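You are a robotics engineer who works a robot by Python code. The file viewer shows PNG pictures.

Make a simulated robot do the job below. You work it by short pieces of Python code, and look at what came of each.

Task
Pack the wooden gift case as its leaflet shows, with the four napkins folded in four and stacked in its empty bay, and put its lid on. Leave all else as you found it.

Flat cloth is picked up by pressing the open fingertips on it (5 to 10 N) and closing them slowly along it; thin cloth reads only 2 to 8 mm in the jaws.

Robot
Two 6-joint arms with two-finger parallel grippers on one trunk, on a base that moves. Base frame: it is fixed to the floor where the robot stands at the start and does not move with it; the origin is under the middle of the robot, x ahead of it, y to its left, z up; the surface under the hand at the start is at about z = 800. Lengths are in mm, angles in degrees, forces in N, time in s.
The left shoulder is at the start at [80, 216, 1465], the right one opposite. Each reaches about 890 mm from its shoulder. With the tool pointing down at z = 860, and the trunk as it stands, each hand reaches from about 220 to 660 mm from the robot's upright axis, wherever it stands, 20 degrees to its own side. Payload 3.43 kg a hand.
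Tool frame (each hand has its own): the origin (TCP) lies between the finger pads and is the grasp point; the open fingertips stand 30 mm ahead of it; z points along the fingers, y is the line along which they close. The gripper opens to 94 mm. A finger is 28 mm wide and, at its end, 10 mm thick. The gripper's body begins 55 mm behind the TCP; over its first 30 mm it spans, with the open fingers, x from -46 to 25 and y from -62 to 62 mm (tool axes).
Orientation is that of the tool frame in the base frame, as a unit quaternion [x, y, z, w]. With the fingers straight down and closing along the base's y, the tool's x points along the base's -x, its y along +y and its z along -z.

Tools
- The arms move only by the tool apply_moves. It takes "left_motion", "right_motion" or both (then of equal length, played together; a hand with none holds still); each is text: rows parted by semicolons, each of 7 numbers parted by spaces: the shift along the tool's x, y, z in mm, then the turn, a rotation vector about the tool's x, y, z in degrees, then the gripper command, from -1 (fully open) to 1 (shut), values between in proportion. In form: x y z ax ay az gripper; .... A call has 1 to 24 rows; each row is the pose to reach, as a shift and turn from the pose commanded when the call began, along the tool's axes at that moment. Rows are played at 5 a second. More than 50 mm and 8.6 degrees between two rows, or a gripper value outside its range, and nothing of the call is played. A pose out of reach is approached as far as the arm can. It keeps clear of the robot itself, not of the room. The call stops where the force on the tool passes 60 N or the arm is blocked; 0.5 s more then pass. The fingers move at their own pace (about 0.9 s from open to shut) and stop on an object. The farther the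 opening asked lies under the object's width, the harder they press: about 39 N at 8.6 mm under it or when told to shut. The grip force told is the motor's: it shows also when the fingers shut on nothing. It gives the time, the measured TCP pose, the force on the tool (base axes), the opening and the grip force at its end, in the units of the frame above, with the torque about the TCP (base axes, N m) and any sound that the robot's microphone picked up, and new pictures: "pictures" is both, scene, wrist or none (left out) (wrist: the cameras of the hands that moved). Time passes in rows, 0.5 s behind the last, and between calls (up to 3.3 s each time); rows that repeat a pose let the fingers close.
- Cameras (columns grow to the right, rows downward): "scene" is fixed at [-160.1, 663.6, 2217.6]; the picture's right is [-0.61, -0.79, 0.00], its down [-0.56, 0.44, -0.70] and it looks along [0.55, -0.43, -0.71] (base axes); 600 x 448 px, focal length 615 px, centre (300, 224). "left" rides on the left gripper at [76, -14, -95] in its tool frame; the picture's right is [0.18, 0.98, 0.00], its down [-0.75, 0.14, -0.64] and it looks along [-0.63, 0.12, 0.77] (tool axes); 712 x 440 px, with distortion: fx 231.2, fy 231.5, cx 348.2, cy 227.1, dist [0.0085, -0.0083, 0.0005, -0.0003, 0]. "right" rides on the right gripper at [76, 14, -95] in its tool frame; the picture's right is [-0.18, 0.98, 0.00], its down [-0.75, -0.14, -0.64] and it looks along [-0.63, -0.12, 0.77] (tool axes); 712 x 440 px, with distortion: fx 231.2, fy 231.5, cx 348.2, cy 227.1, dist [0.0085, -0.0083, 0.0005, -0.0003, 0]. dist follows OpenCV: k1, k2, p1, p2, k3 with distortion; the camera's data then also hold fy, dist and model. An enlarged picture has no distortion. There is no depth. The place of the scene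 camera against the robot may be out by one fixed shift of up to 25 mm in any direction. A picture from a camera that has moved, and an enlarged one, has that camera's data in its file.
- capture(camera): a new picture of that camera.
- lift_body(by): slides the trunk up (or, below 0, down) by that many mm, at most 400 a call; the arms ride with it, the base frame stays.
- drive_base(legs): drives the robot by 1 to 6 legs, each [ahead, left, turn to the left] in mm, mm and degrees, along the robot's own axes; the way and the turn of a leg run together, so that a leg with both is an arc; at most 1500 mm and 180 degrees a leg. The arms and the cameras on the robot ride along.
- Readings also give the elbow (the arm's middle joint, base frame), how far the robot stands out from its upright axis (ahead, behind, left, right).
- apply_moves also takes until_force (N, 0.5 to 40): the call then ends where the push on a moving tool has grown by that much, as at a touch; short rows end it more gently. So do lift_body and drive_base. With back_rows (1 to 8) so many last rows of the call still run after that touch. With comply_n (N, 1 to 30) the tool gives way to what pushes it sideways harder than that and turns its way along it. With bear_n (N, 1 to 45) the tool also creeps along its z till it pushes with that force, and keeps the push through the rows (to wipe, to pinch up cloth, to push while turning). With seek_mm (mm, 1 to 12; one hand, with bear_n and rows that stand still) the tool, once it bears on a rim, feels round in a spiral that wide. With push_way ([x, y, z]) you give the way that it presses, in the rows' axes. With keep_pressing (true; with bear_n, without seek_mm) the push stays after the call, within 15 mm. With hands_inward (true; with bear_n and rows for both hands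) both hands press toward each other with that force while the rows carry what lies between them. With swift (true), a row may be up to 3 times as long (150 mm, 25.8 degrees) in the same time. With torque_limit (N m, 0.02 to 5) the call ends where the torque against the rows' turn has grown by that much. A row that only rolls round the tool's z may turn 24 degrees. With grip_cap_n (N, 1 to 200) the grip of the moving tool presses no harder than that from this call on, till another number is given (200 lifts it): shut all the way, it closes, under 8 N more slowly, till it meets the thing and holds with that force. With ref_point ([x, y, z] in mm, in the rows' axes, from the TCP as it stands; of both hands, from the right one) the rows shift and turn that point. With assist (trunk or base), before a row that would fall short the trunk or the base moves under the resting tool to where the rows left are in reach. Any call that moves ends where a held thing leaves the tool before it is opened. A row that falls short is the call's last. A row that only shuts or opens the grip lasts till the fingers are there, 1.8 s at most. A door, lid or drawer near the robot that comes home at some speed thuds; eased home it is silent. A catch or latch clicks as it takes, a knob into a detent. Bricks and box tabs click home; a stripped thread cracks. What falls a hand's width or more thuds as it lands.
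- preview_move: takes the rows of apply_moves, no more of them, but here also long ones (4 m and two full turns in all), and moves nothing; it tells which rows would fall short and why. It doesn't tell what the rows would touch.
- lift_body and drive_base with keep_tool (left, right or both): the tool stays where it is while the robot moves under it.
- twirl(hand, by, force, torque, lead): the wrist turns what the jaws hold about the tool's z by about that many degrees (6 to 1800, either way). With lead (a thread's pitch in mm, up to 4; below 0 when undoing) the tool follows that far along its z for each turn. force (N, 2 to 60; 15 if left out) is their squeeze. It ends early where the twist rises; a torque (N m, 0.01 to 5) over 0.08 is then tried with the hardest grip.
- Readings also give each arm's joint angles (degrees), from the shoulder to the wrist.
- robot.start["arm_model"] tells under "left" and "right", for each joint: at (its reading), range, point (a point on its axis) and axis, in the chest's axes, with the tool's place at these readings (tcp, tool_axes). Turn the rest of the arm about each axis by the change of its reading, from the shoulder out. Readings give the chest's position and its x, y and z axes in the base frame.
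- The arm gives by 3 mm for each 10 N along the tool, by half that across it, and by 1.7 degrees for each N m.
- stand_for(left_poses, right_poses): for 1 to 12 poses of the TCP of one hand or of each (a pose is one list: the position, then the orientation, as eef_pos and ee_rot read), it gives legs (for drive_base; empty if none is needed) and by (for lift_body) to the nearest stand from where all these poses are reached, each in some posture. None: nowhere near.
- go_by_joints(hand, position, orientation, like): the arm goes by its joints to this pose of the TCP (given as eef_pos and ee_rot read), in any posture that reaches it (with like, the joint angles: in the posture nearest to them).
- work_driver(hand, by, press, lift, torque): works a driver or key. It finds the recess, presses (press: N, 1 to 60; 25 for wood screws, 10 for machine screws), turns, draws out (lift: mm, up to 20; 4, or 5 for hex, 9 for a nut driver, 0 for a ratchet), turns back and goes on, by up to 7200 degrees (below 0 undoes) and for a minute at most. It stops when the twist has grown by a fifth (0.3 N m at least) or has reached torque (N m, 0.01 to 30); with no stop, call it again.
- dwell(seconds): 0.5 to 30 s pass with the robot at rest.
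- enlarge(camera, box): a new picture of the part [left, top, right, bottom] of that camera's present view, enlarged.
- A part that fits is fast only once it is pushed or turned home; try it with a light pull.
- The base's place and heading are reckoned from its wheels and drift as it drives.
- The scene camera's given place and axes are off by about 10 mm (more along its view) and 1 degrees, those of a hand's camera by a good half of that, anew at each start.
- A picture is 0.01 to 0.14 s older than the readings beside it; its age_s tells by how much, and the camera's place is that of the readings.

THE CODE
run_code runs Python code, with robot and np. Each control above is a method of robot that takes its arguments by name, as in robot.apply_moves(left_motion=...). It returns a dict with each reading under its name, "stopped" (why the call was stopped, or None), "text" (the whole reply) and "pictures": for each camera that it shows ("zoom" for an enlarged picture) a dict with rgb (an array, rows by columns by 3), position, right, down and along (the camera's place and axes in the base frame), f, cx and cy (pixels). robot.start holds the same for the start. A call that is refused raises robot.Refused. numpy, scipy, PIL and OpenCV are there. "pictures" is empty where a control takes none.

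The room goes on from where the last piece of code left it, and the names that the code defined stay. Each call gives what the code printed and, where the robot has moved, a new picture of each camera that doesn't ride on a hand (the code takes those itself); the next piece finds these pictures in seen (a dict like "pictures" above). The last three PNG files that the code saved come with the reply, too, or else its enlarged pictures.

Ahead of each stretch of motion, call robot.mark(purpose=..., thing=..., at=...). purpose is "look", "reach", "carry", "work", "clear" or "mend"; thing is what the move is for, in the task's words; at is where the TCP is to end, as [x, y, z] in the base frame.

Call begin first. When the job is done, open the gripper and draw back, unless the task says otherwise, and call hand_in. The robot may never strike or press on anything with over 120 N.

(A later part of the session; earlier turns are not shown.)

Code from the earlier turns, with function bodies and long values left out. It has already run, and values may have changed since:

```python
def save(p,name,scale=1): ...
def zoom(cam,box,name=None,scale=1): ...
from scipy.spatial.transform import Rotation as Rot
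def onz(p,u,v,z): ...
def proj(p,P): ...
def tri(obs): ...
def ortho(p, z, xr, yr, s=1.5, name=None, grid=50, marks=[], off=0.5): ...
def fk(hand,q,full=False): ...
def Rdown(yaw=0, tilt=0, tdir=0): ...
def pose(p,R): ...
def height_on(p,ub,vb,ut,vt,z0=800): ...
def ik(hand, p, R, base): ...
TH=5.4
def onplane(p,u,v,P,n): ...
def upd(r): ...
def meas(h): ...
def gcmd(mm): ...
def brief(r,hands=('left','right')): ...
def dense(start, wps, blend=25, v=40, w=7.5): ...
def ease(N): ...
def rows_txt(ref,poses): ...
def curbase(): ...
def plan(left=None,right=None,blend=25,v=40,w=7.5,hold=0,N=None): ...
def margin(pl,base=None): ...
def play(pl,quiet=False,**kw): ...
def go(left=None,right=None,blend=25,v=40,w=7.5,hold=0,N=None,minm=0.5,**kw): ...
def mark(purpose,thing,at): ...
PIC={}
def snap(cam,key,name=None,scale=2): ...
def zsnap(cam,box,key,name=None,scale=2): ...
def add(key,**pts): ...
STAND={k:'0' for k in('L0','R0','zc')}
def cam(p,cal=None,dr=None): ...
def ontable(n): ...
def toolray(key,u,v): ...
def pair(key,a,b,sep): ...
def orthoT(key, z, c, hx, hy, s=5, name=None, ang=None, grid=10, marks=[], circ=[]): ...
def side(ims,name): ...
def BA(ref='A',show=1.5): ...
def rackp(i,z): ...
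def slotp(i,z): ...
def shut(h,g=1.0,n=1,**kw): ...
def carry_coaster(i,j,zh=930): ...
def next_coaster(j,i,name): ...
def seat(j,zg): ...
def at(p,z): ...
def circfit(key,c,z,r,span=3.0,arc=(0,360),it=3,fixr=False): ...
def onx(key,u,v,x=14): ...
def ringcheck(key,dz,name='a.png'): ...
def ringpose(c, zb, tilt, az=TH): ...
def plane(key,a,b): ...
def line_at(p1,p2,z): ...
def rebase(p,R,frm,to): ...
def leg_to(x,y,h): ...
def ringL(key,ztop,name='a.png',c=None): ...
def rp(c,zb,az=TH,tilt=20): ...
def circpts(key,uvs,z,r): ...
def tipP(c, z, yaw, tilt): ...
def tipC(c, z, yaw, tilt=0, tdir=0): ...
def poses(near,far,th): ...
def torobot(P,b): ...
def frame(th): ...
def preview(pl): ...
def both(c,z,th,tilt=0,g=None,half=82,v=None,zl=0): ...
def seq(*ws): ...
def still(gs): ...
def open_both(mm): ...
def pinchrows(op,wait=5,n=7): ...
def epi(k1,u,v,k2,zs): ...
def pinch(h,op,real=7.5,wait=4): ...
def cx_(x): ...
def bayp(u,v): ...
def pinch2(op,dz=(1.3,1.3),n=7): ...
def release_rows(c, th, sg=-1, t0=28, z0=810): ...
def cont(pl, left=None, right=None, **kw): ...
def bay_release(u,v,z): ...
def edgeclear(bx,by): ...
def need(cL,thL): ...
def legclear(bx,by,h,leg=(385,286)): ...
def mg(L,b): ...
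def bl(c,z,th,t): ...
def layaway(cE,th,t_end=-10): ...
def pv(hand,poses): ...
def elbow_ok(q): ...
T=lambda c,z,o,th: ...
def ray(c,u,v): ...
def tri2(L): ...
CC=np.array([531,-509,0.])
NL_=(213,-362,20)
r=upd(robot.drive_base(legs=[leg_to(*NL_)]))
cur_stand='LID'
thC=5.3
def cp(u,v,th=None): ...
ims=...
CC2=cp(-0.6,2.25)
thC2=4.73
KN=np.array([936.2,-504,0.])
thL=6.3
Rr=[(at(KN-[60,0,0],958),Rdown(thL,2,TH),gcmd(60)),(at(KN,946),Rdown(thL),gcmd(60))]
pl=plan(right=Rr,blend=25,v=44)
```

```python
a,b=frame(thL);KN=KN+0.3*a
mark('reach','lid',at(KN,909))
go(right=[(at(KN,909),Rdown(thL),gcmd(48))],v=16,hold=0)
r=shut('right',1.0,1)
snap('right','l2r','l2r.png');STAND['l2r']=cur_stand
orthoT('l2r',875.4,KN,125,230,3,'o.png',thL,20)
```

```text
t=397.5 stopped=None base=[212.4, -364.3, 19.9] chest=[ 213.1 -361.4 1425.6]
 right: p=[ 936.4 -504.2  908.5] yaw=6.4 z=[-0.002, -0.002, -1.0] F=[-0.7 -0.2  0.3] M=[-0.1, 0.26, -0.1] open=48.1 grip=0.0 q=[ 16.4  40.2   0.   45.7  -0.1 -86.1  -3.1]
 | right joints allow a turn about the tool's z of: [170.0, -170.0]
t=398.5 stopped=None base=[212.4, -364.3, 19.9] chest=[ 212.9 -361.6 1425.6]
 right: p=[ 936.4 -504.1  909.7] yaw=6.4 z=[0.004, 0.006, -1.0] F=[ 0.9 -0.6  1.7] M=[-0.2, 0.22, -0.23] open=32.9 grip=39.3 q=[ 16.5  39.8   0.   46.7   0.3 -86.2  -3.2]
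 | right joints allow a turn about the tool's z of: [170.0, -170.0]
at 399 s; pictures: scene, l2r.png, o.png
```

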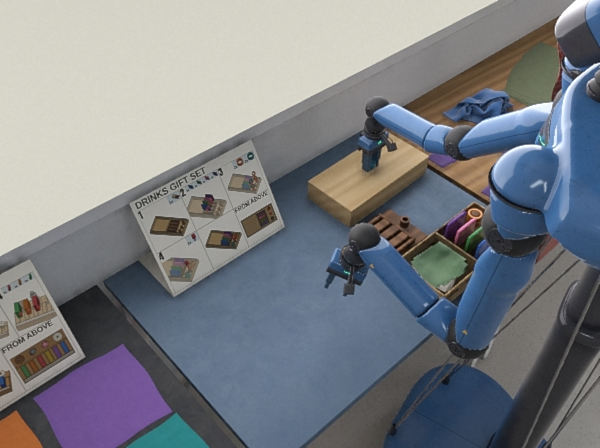

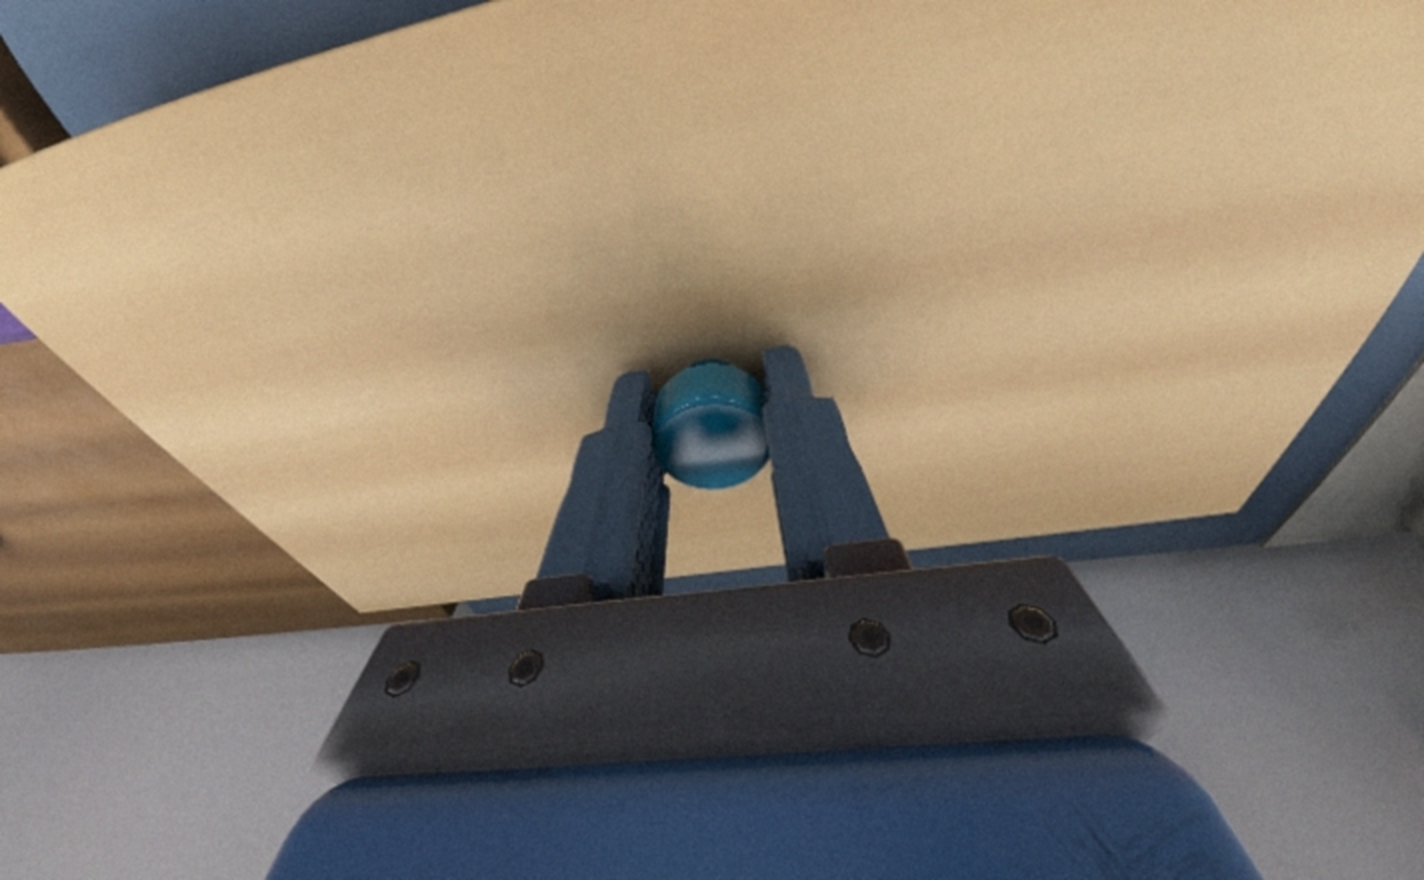

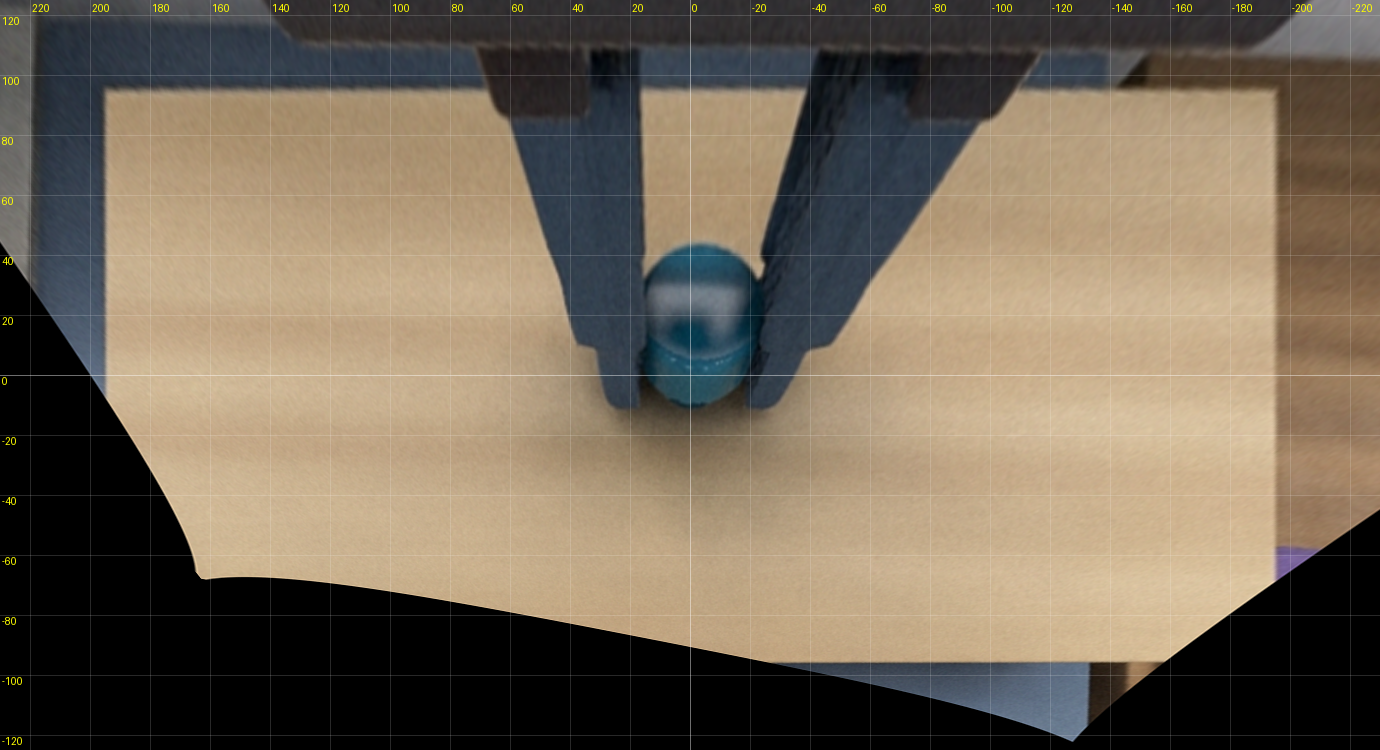

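```python
pG,RG=meas('right')
LIDrel=(RG.inv().apply(at(KN,875.4)-pG),RG.inv()*Rot.from_euler('z',thL,degrees=True))
mark('carry','lid',at(CC2,944))
r=upd(robot.lift_body(by=108));brief(r,['right'])
snap('right','l3r','l3r.png');STAND['l3r']=cur_stand
def lidpose():
    p,R=meas('right');return p+R.apply(LIDrel[0]),R*LIDrel[1]
P,R=lidpose();print(P.round(1),R.as_euler('xyz',degrees=True).round(2))
d=np.abs(PIC['l3r']['rgb'].astype(float)-PIC['l2r']['rgb']).mean(2)
orthoT('l3r',P[2],P,125,230,3,'o.png',R.as_euler('xyz',degrees=True)[2],20)
zsnap('scene',[290,70,450,230],'l3s','a.png',2)
```

```text
t=400.1 stopped=None base=[212.3, -364.3, 19.9] chest=[ 213.4 -361.6 1508.1]
 right: p=[ 936.7 -504.4  991.4] yaw=6.4 z=[0.004, 0.006, -1.0] F=[-0.6  0.6 -3.4] M=[-0.09, 0.07, -0.38] open=32.9 grip=38.7 q=[ 16.5  39.9   0.   46.5   0.3 -86.1  -3.2]
 | right hand out of reach, approached as far as the arm can: row 1
[ 936.8 -504.3  957.1] [0.  0.  6.3]
at 400 s; pictures: scene, l3r.png, o.png, a.png
```

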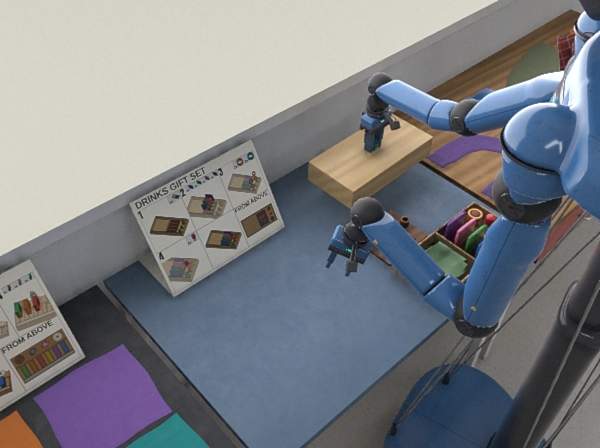

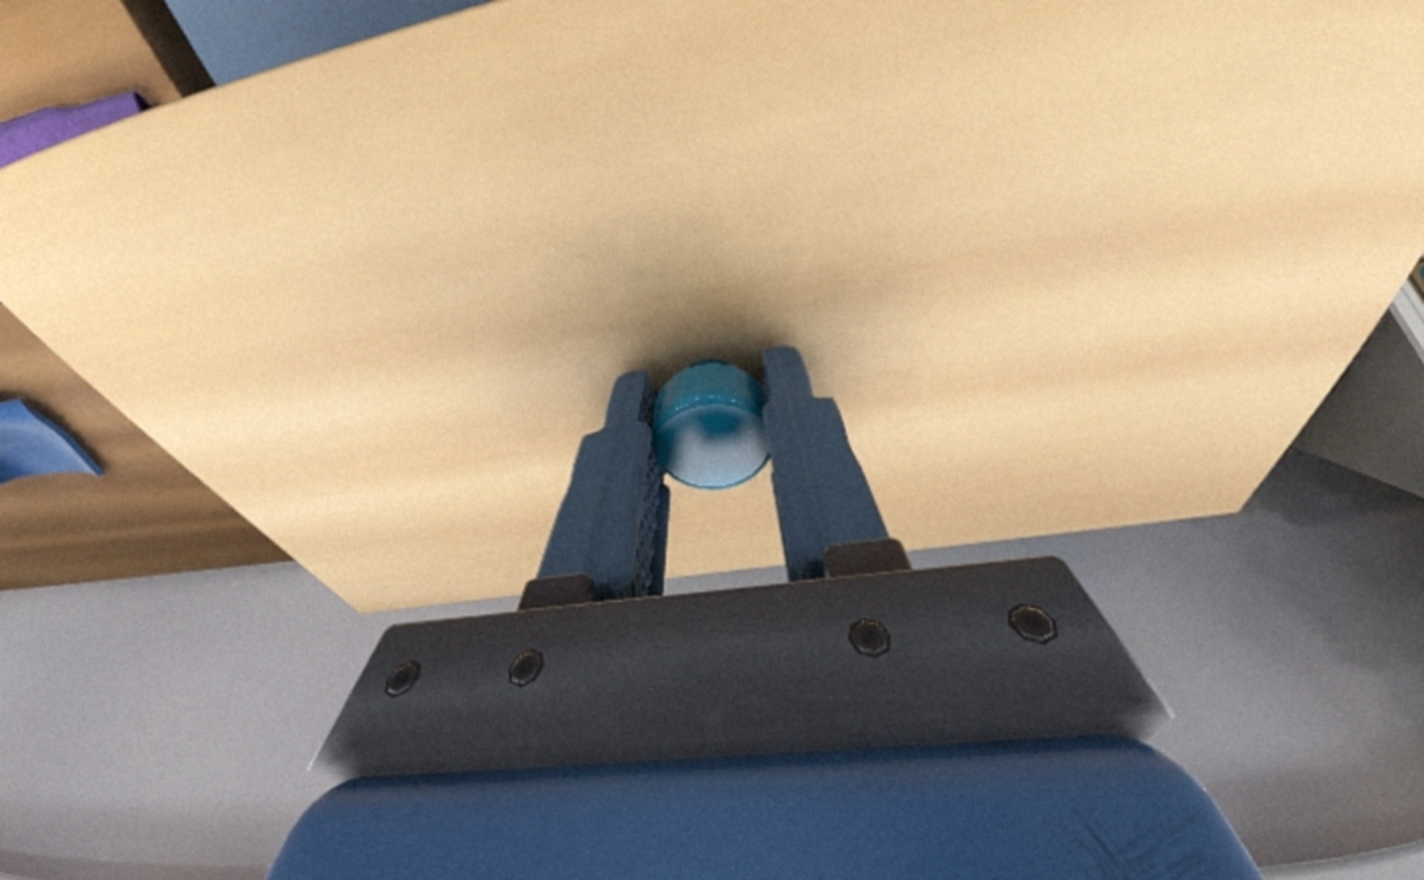

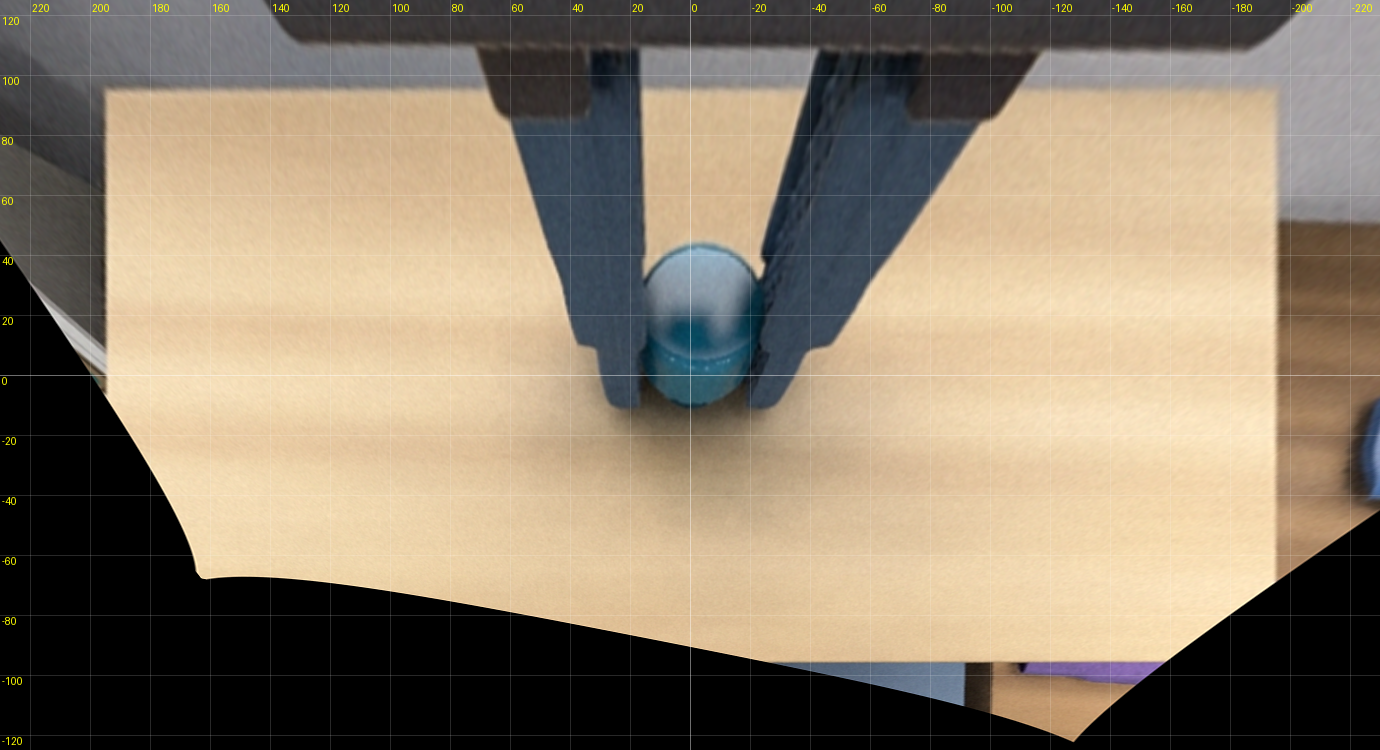

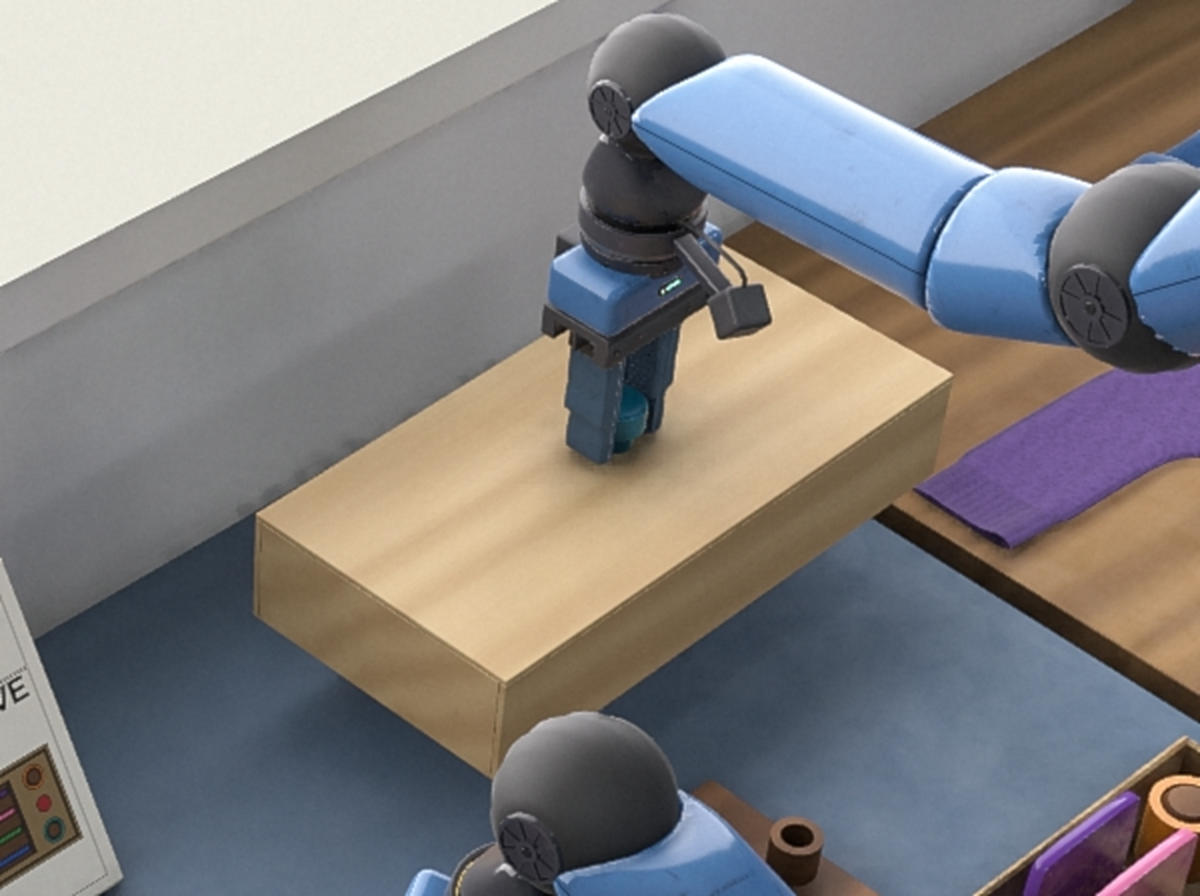

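```python
def lid_to(c,zbot,th):
    Rl=Rot.from_euler('z',th,degrees=True);R=Rl*LIDrel[1].inv();return at(c,zbot+75.4)-R.apply(LIDrel[0]),R
Rr=[(*lid_to(KN-[45,0,0],908,thL),1.0),(*lid_to(CC2,908,thC2),1.0)]
pl=plan(right=Rr,blend=20,v=34);print(len(pl['right']),margin(pl))
if preview(pl):
    play(pl)
    P,R=lidpose();print((P-at(CC2,75.4)).round(1),R.as_euler('xyz',degrees=True).round(2))
    snap('left','l4l','l4l.png');STAND['l4l']=cur_stand
    zsnap('scene',[380,150,520,310],'l4s','a.png',2)
```

```text
14 {'right': 4.3}
preview: every row is in reach
t=403.3 stopped=None base=[212.3, -364.3, 19.9] chest=[ 212.8 -361.7 1508.2]
 right: p=[ 529.6 -507.9 1018.4] yaw=4.9 z=[0.004, 0.004, -1.0] F=[ 0.1  1.1 -3.9] M=[-0.04, 0.06, -0.16] open=32.9 grip=39.5 q=[  10.   -29.4    0.   134.9    0.2 -105.2    4.9]
 | right joints allow a turn about the tool's z of: [160.0, -170.0]
[ -0.5  -1.  908.7] [-0.1  0.   4.8]
at 403 s; pictures: scene, l4l.png, a.png
```

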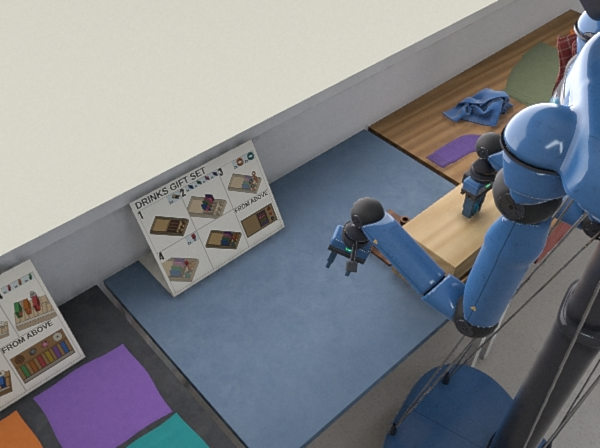

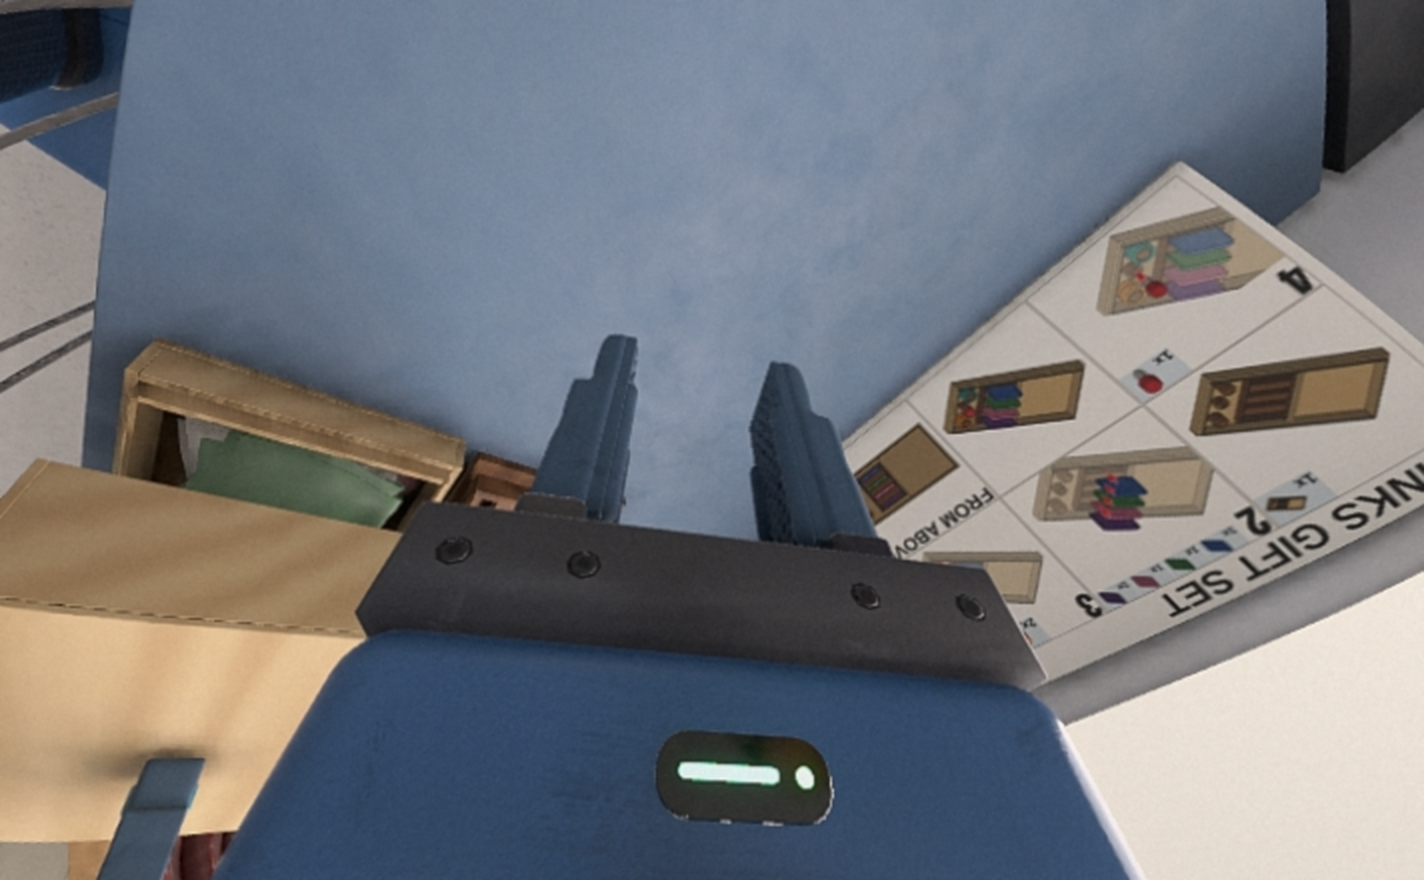

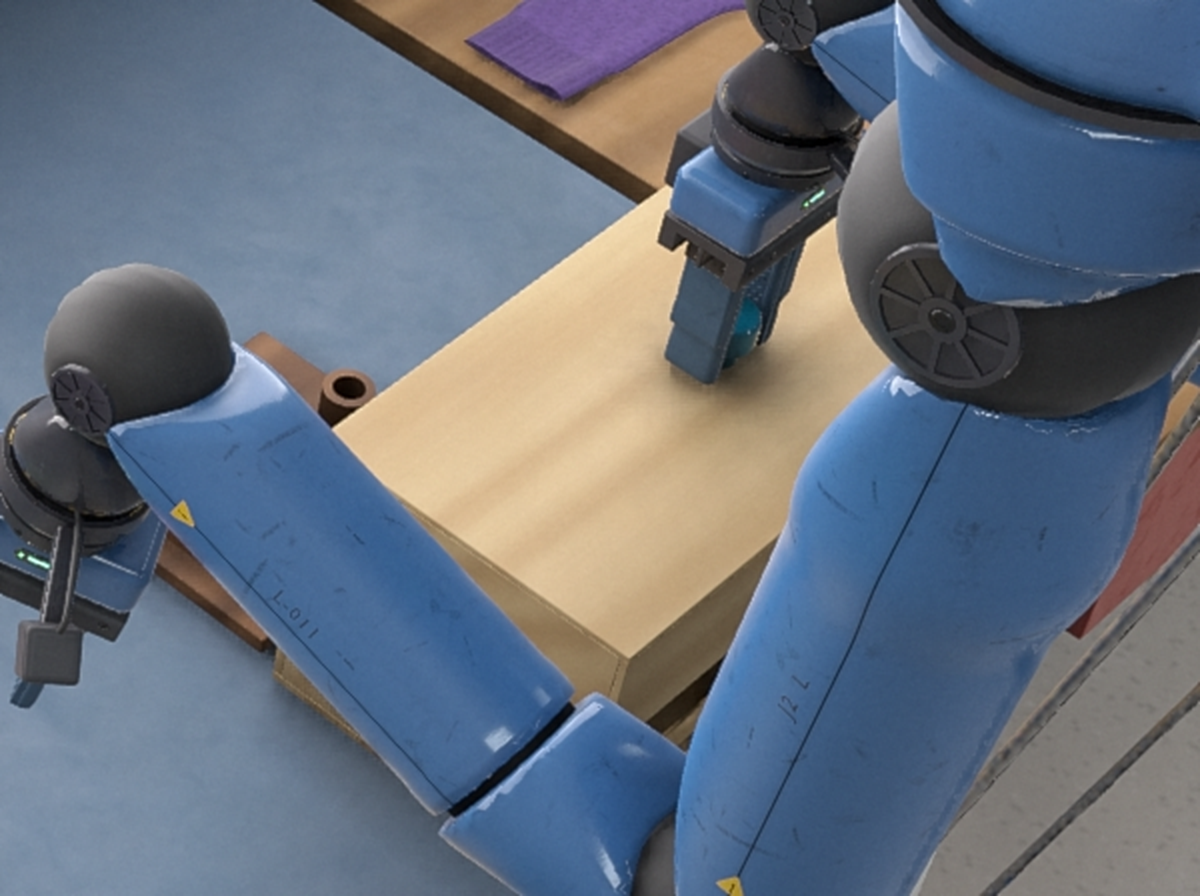

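```python
r=go(right=[(*lid_to(CC2,854,thC2),1.0)],v=16,hold=1)
P,R=lidpose();print((P-at(CC2,75.4)).round(1),R.as_euler('xyz',degrees=True).round(2));zb=P[2]-75.4
zsnap('left',[35,155,145,245],'l5a','a.png',2);zsnap('left',[160,190,260,270],'l5b',None,2);STAND['l5a']=STAND['l5b']=cur_stand
def cq(u,v):
    a,b=frame(thC2);return CC2+u*a+v*b
side([orthoT('l5a',835,cq(-95.5,195.5),15,15,12,None,thC2,5),orthoT('l5a',zb,cq(-95.5,195.5),15,15,12,None,thC2,5),orthoT('l5b',835,cq(95.5,195.5),15,15,12,None,thC2,5),orthoT('l5b',zb,cq(95.5,195.5),15,15,12,None,thC2,5)],'b.png')
```

```text
t=404.5 stopped=None base=[212.3, -364.3, 19.9] chest=[ 212.9 -361.6 1508.2]
 right: p=[ 529.8 -506.7  963.6] yaw=4.9 z=[0.004, 0.004, -1.0] F=[-0.5  1.7 -2.5] M=[-0.27, 0.04, -0.2] open=32.9 grip=39.2 q=[  9.6 -30.    0.  125.4   0.2 -95.1   5.3]
 | right joints allow a turn about the tool's z of: [160.0, -170.0]
[ -0.3   0.2 853.9] [-0.1  0.   4.8]
at 405 s; pictures: scene, a.png, b.png
```

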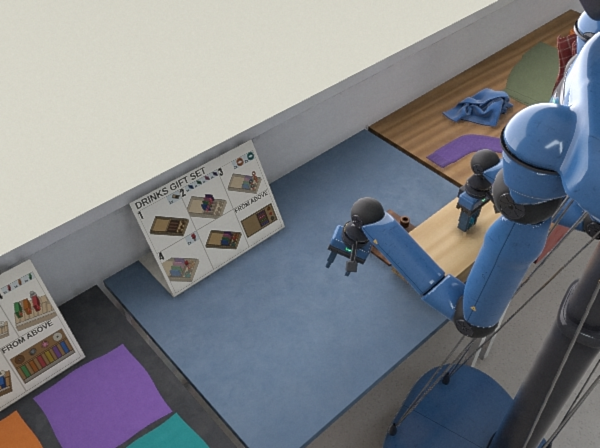

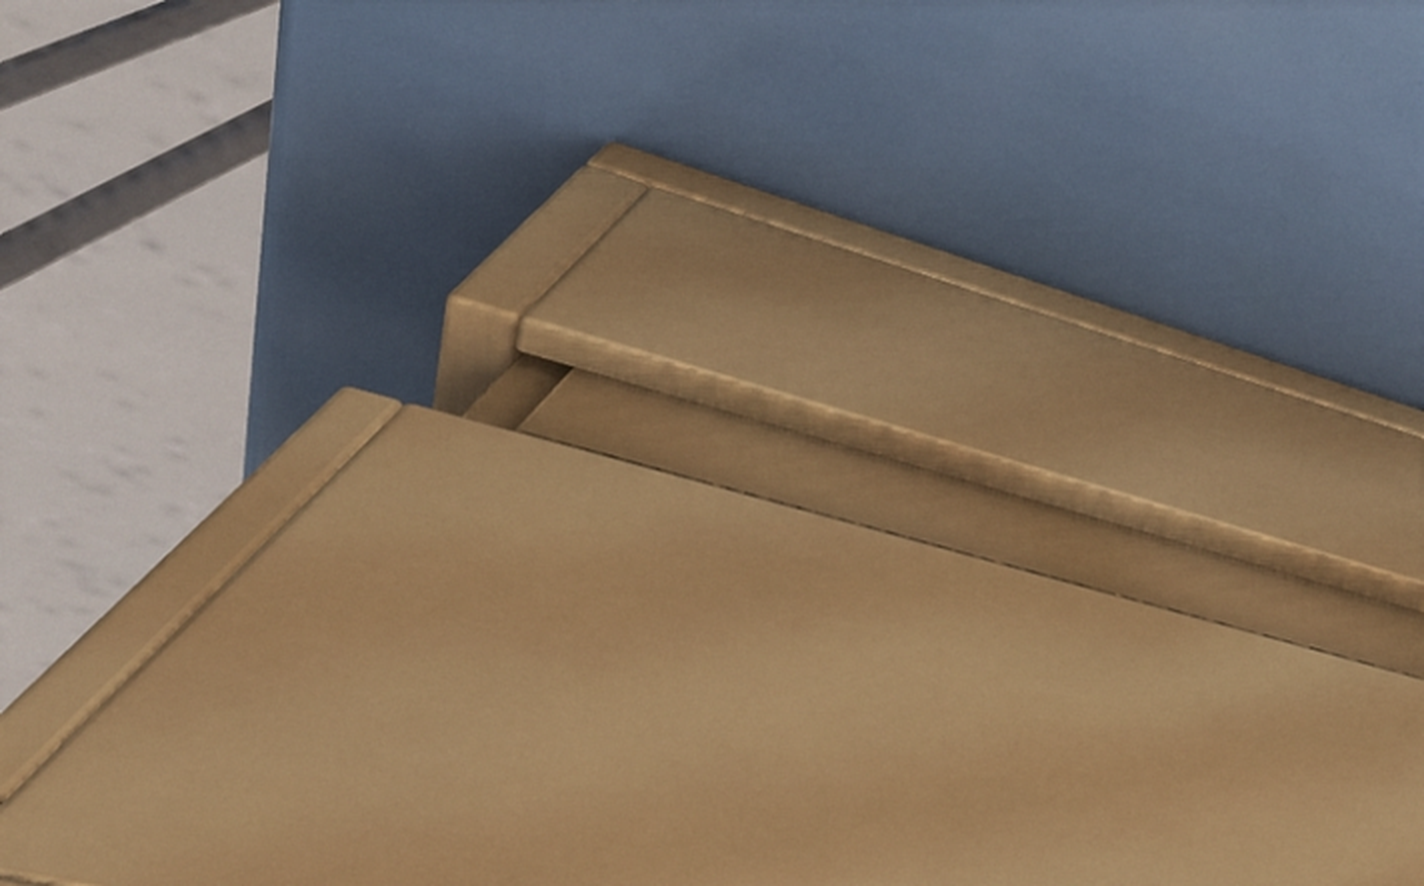

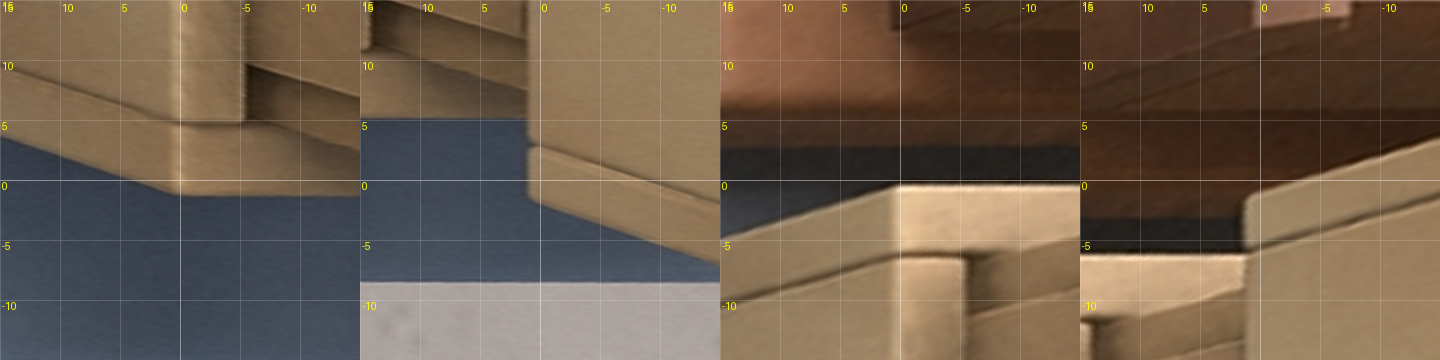

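```python
cF=cq(0.4,-0.4)
mark('work','lid',lid_to(cF,835,thC2)[0])
pl={'right':[(*lid_to(cF,z,thC2-0.05),1.0) for z in(850,846,842,838,835,833,832)]}
r=play(pl,until_force=12)
P,R=lidpose();print((P-at(CC2,75.4)).round(1),R.as_euler('xyz',degrees=True).round(2));print(r['text'][-600:])
zsnap('left',[35,155,145,245],'l6a','a.png',2);zsnap('left',[160,190,260,270],'l6b','b.png',2);STAND['l6a']=STAND['l6b']=cur_stand
snap('right','l6r');STAND['l6r']=cur_stand
orthoT('l6r',P[2],CC2,125,230,3,'o.png',thC2,20)
```

```text
t=406.1 stopped=None base=[212.3, -364.3, 19.9] chest=[ 211.8 -361.4 1508.4]
 right: p=[ 530.7 -507.   945.8] yaw=4.9 z=[0.006, 0.006, -1.0] F=[-0.9 -3.7  5. ] M=[0.51, 0.08, 0.21] open=32.9 grip=38.6 q=[  9.9 -29.5   0.  121.8   0.2 -92.1   4.9]
 | right joints allow a turn about the tool's z of: [160.0, -170.0]
[  0.7  -0.1 836.1] [-0.  -0.1  4.8]
_pos: [530.7, -507.0, 945.8]
right_ee_rot: [-0.043, 0.999, 0.003, 0.003]
right_force: [-0.9, -3.7, 5.0]
right_moment: [0.51, 0.08, 0.21]
right_opening: 32.9
right_grasp_force: 38.6
right_joint angles: [9.9, -29.5, 0.0, 121.8, 0.2, -92.1, 4.9]
right_elbow: [216.0, -562.0, 1175.0]
right joints allow a turn about the tool's z of: [160.0, -170.0]
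trunk travel left (down, up): [-840.0, 0.0]
robot x, y, heading: [212.3, -364.3, 19.9]
stands out: [480.0, 360.0, 370.0, 330.0]
chest position: [211.8, -361.4, 1508.4]
chest axes: [[0.9412, 0.3377, 0.0005], [-0.3377, 0.9412, -0.0002], [-0.0005, 0.0, 1.0]]
at 406 s; pictures: scene, a.png, b.png, o.png
```

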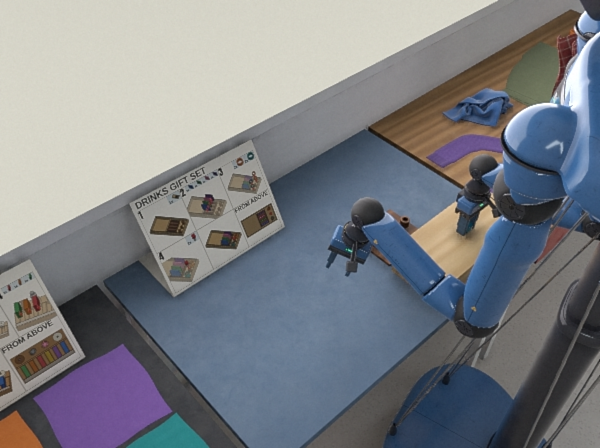

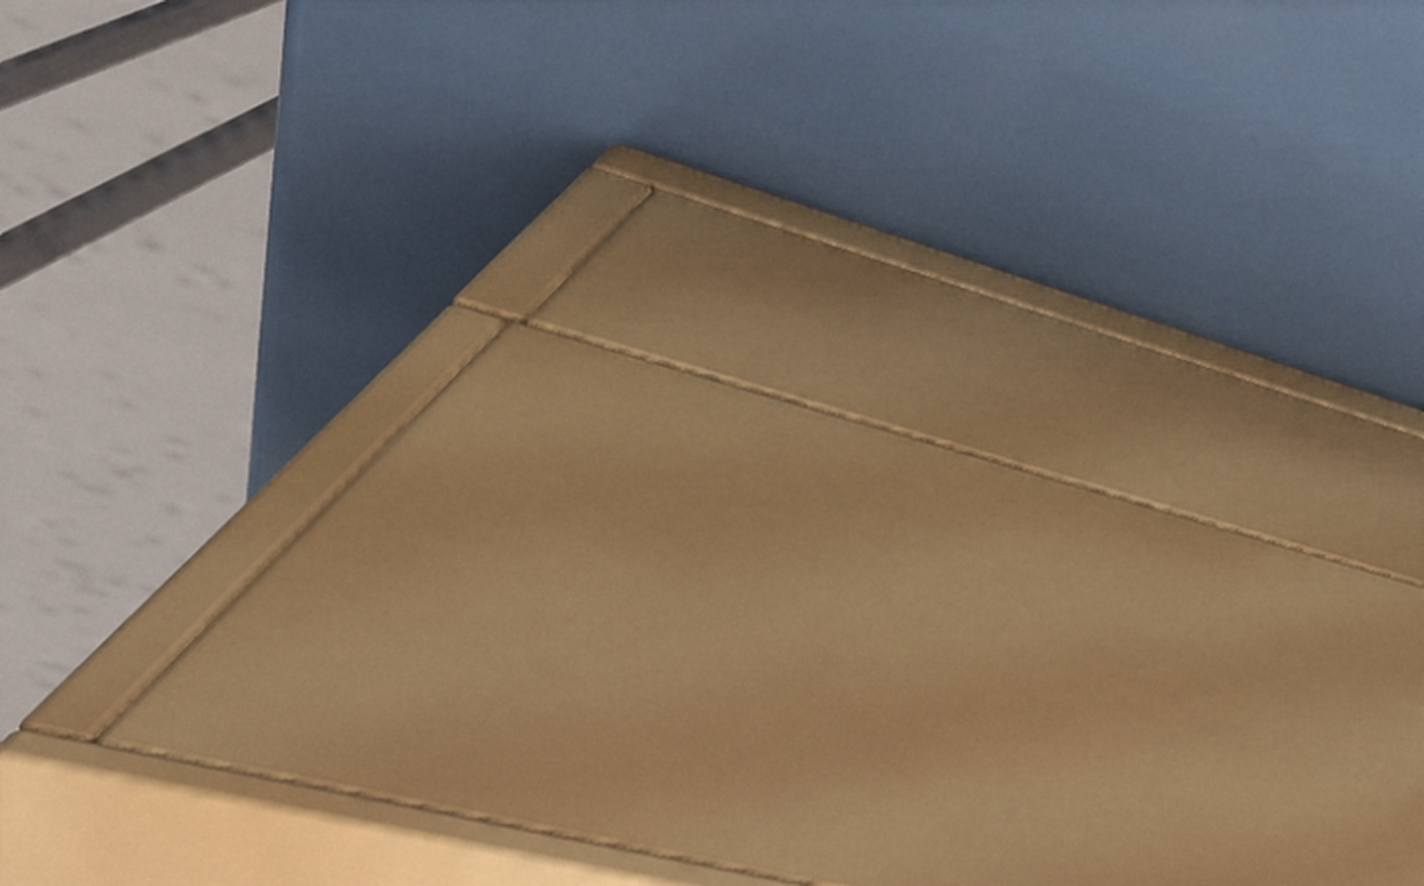

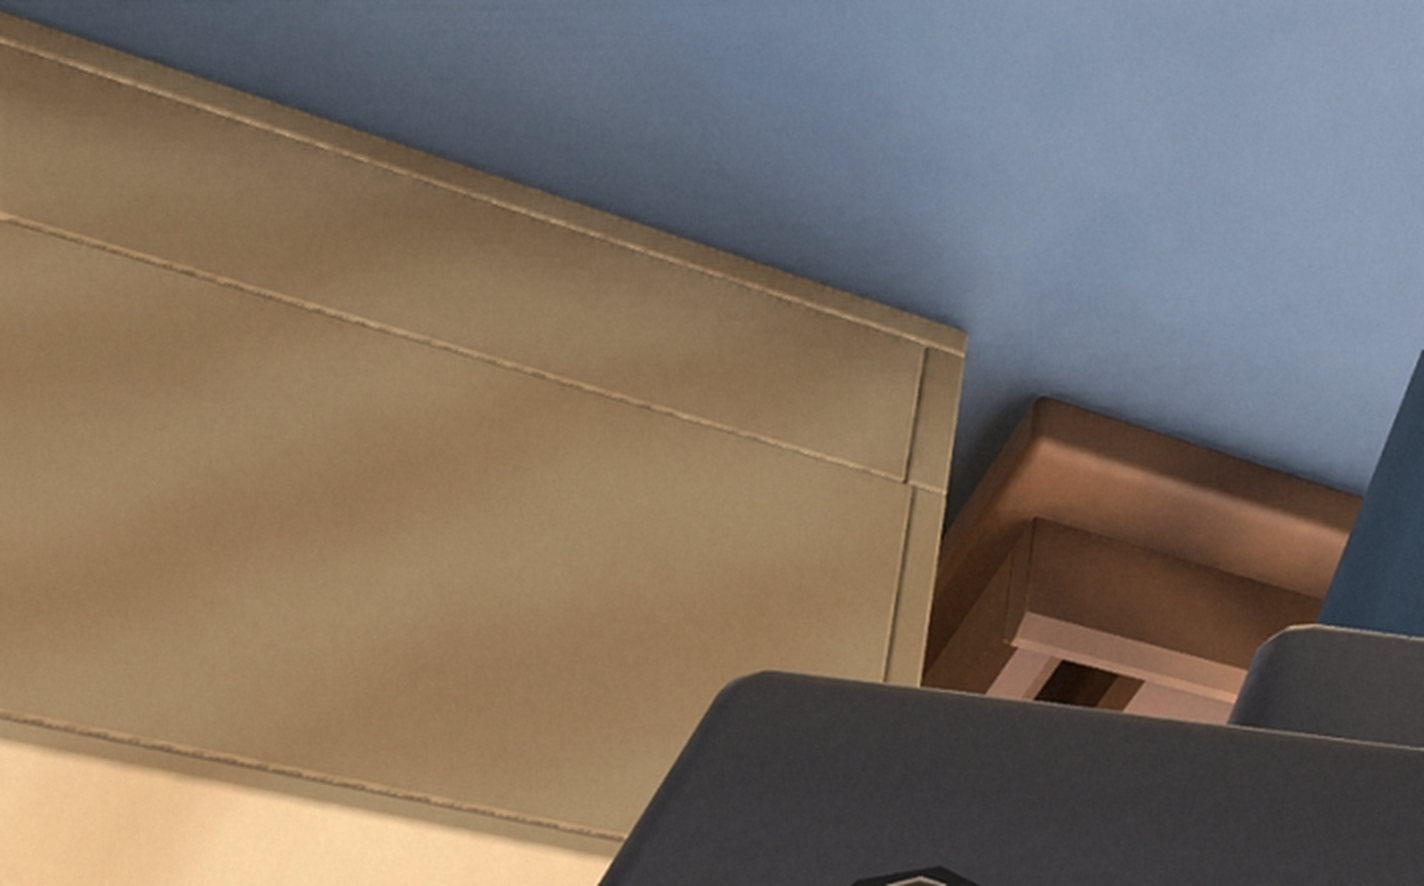

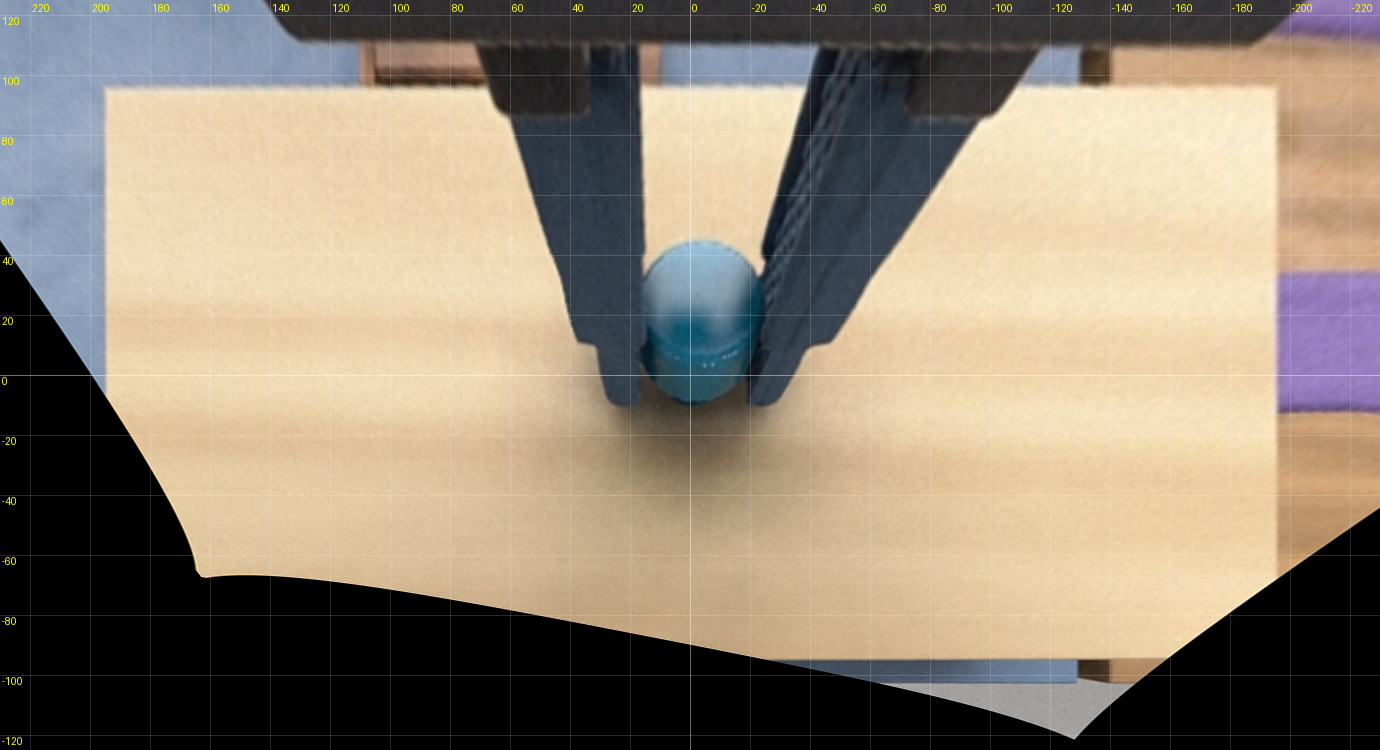

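```python
z0=meas('right')[0][2]
r=upd(robot.apply_moves(right_motion=still([1.0]*6),bear_n=20));brief(r,['right'])
P,R=lidpose();print('sank',round(z0-meas('right')[0][2],2),(P-at(CC2,75.4)).round(1),R.as_euler('xyz',degrees=True).round(2))
print([l for l in r['text'].split('\n') if 'sound' in l.lower() or 'click' in l.lower()])
```

```text
t=407.6 stopped=None base=[212.4, -364.3, 19.9] chest=[ 211.2 -361.3 1508.2]
 right: p=[ 530.7 -506.9  945.7] yaw=4.9 z=[0.006, 0.004, -1.0] F=[-2.4 -4.5 16.3] M=[0.28, 0.08, 0.05] open=32.9 grip=39.1 q=[  9.9 -29.5   0.  121.8   0.2 -92.    4.9]
 | right joints allow a turn about the tool's z of: [160.0, -170.0]
sank 0.1 [  0.7  -0.  836. ] [-0.1 -0.1  4.8]
[]
at 408 s; pictures: scene
```

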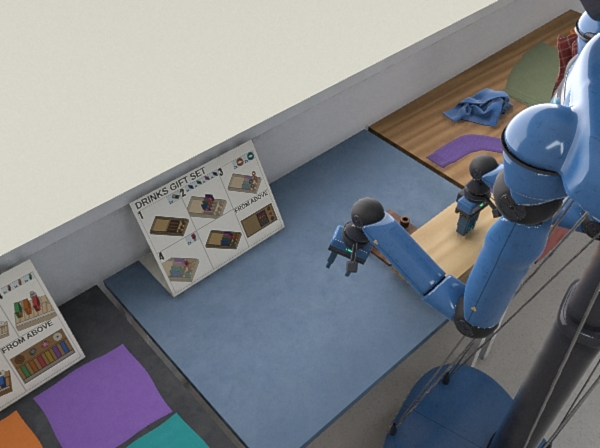

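```python
p,R=meas('right')
pl={'right':[(p+[0,0,1.5],R,gcmd(60)),(p+[0,0,4],R,gcmd(70))]}
pl=cont(pl,right=[(p+[0,0,50],R,gcmd(94)),(at([492,-520],1040),Rdown(thC2,8,TH),gcmd(94))],blend=20,v=30)
print(len(pl['right']),margin(pl))
if preview(pl):
    mark('clear','lid',pl['right'][-1][0]);play(pl)
    snap('right','l7r','l7r.png');STAND['l7r']=cur_stand
    zsnap('left',[20,150,270,330],'l7l','a.png',2);STAND['l7l']=cur_stand
    snap('scene','l7s','l7s.png')
```

```text
7 {'right': 3.3}
preview: every row is in reach
t=409.5 stopped=None base=[212.3, -364.3, 19.9] chest=[ 212.6 -361.3 1508.2]
 right: p=[ 492.  -520.2 1033.2] yaw=4.4 z=[0.135, 0.013, -0.991] F=[ 0.4 -0.4 -1.2] M=[0.11, 0.26, -0.05] open=94.1 grip=0.1 q=[ 11.9 -41.9   0.  142.6  -0.2 -92.9   3.4]
 | right joints allow a turn about the tool's z of: [170.0, -170.0]
at 409 s; pictures: scene, l7r.png, a.png, l7s.png
```

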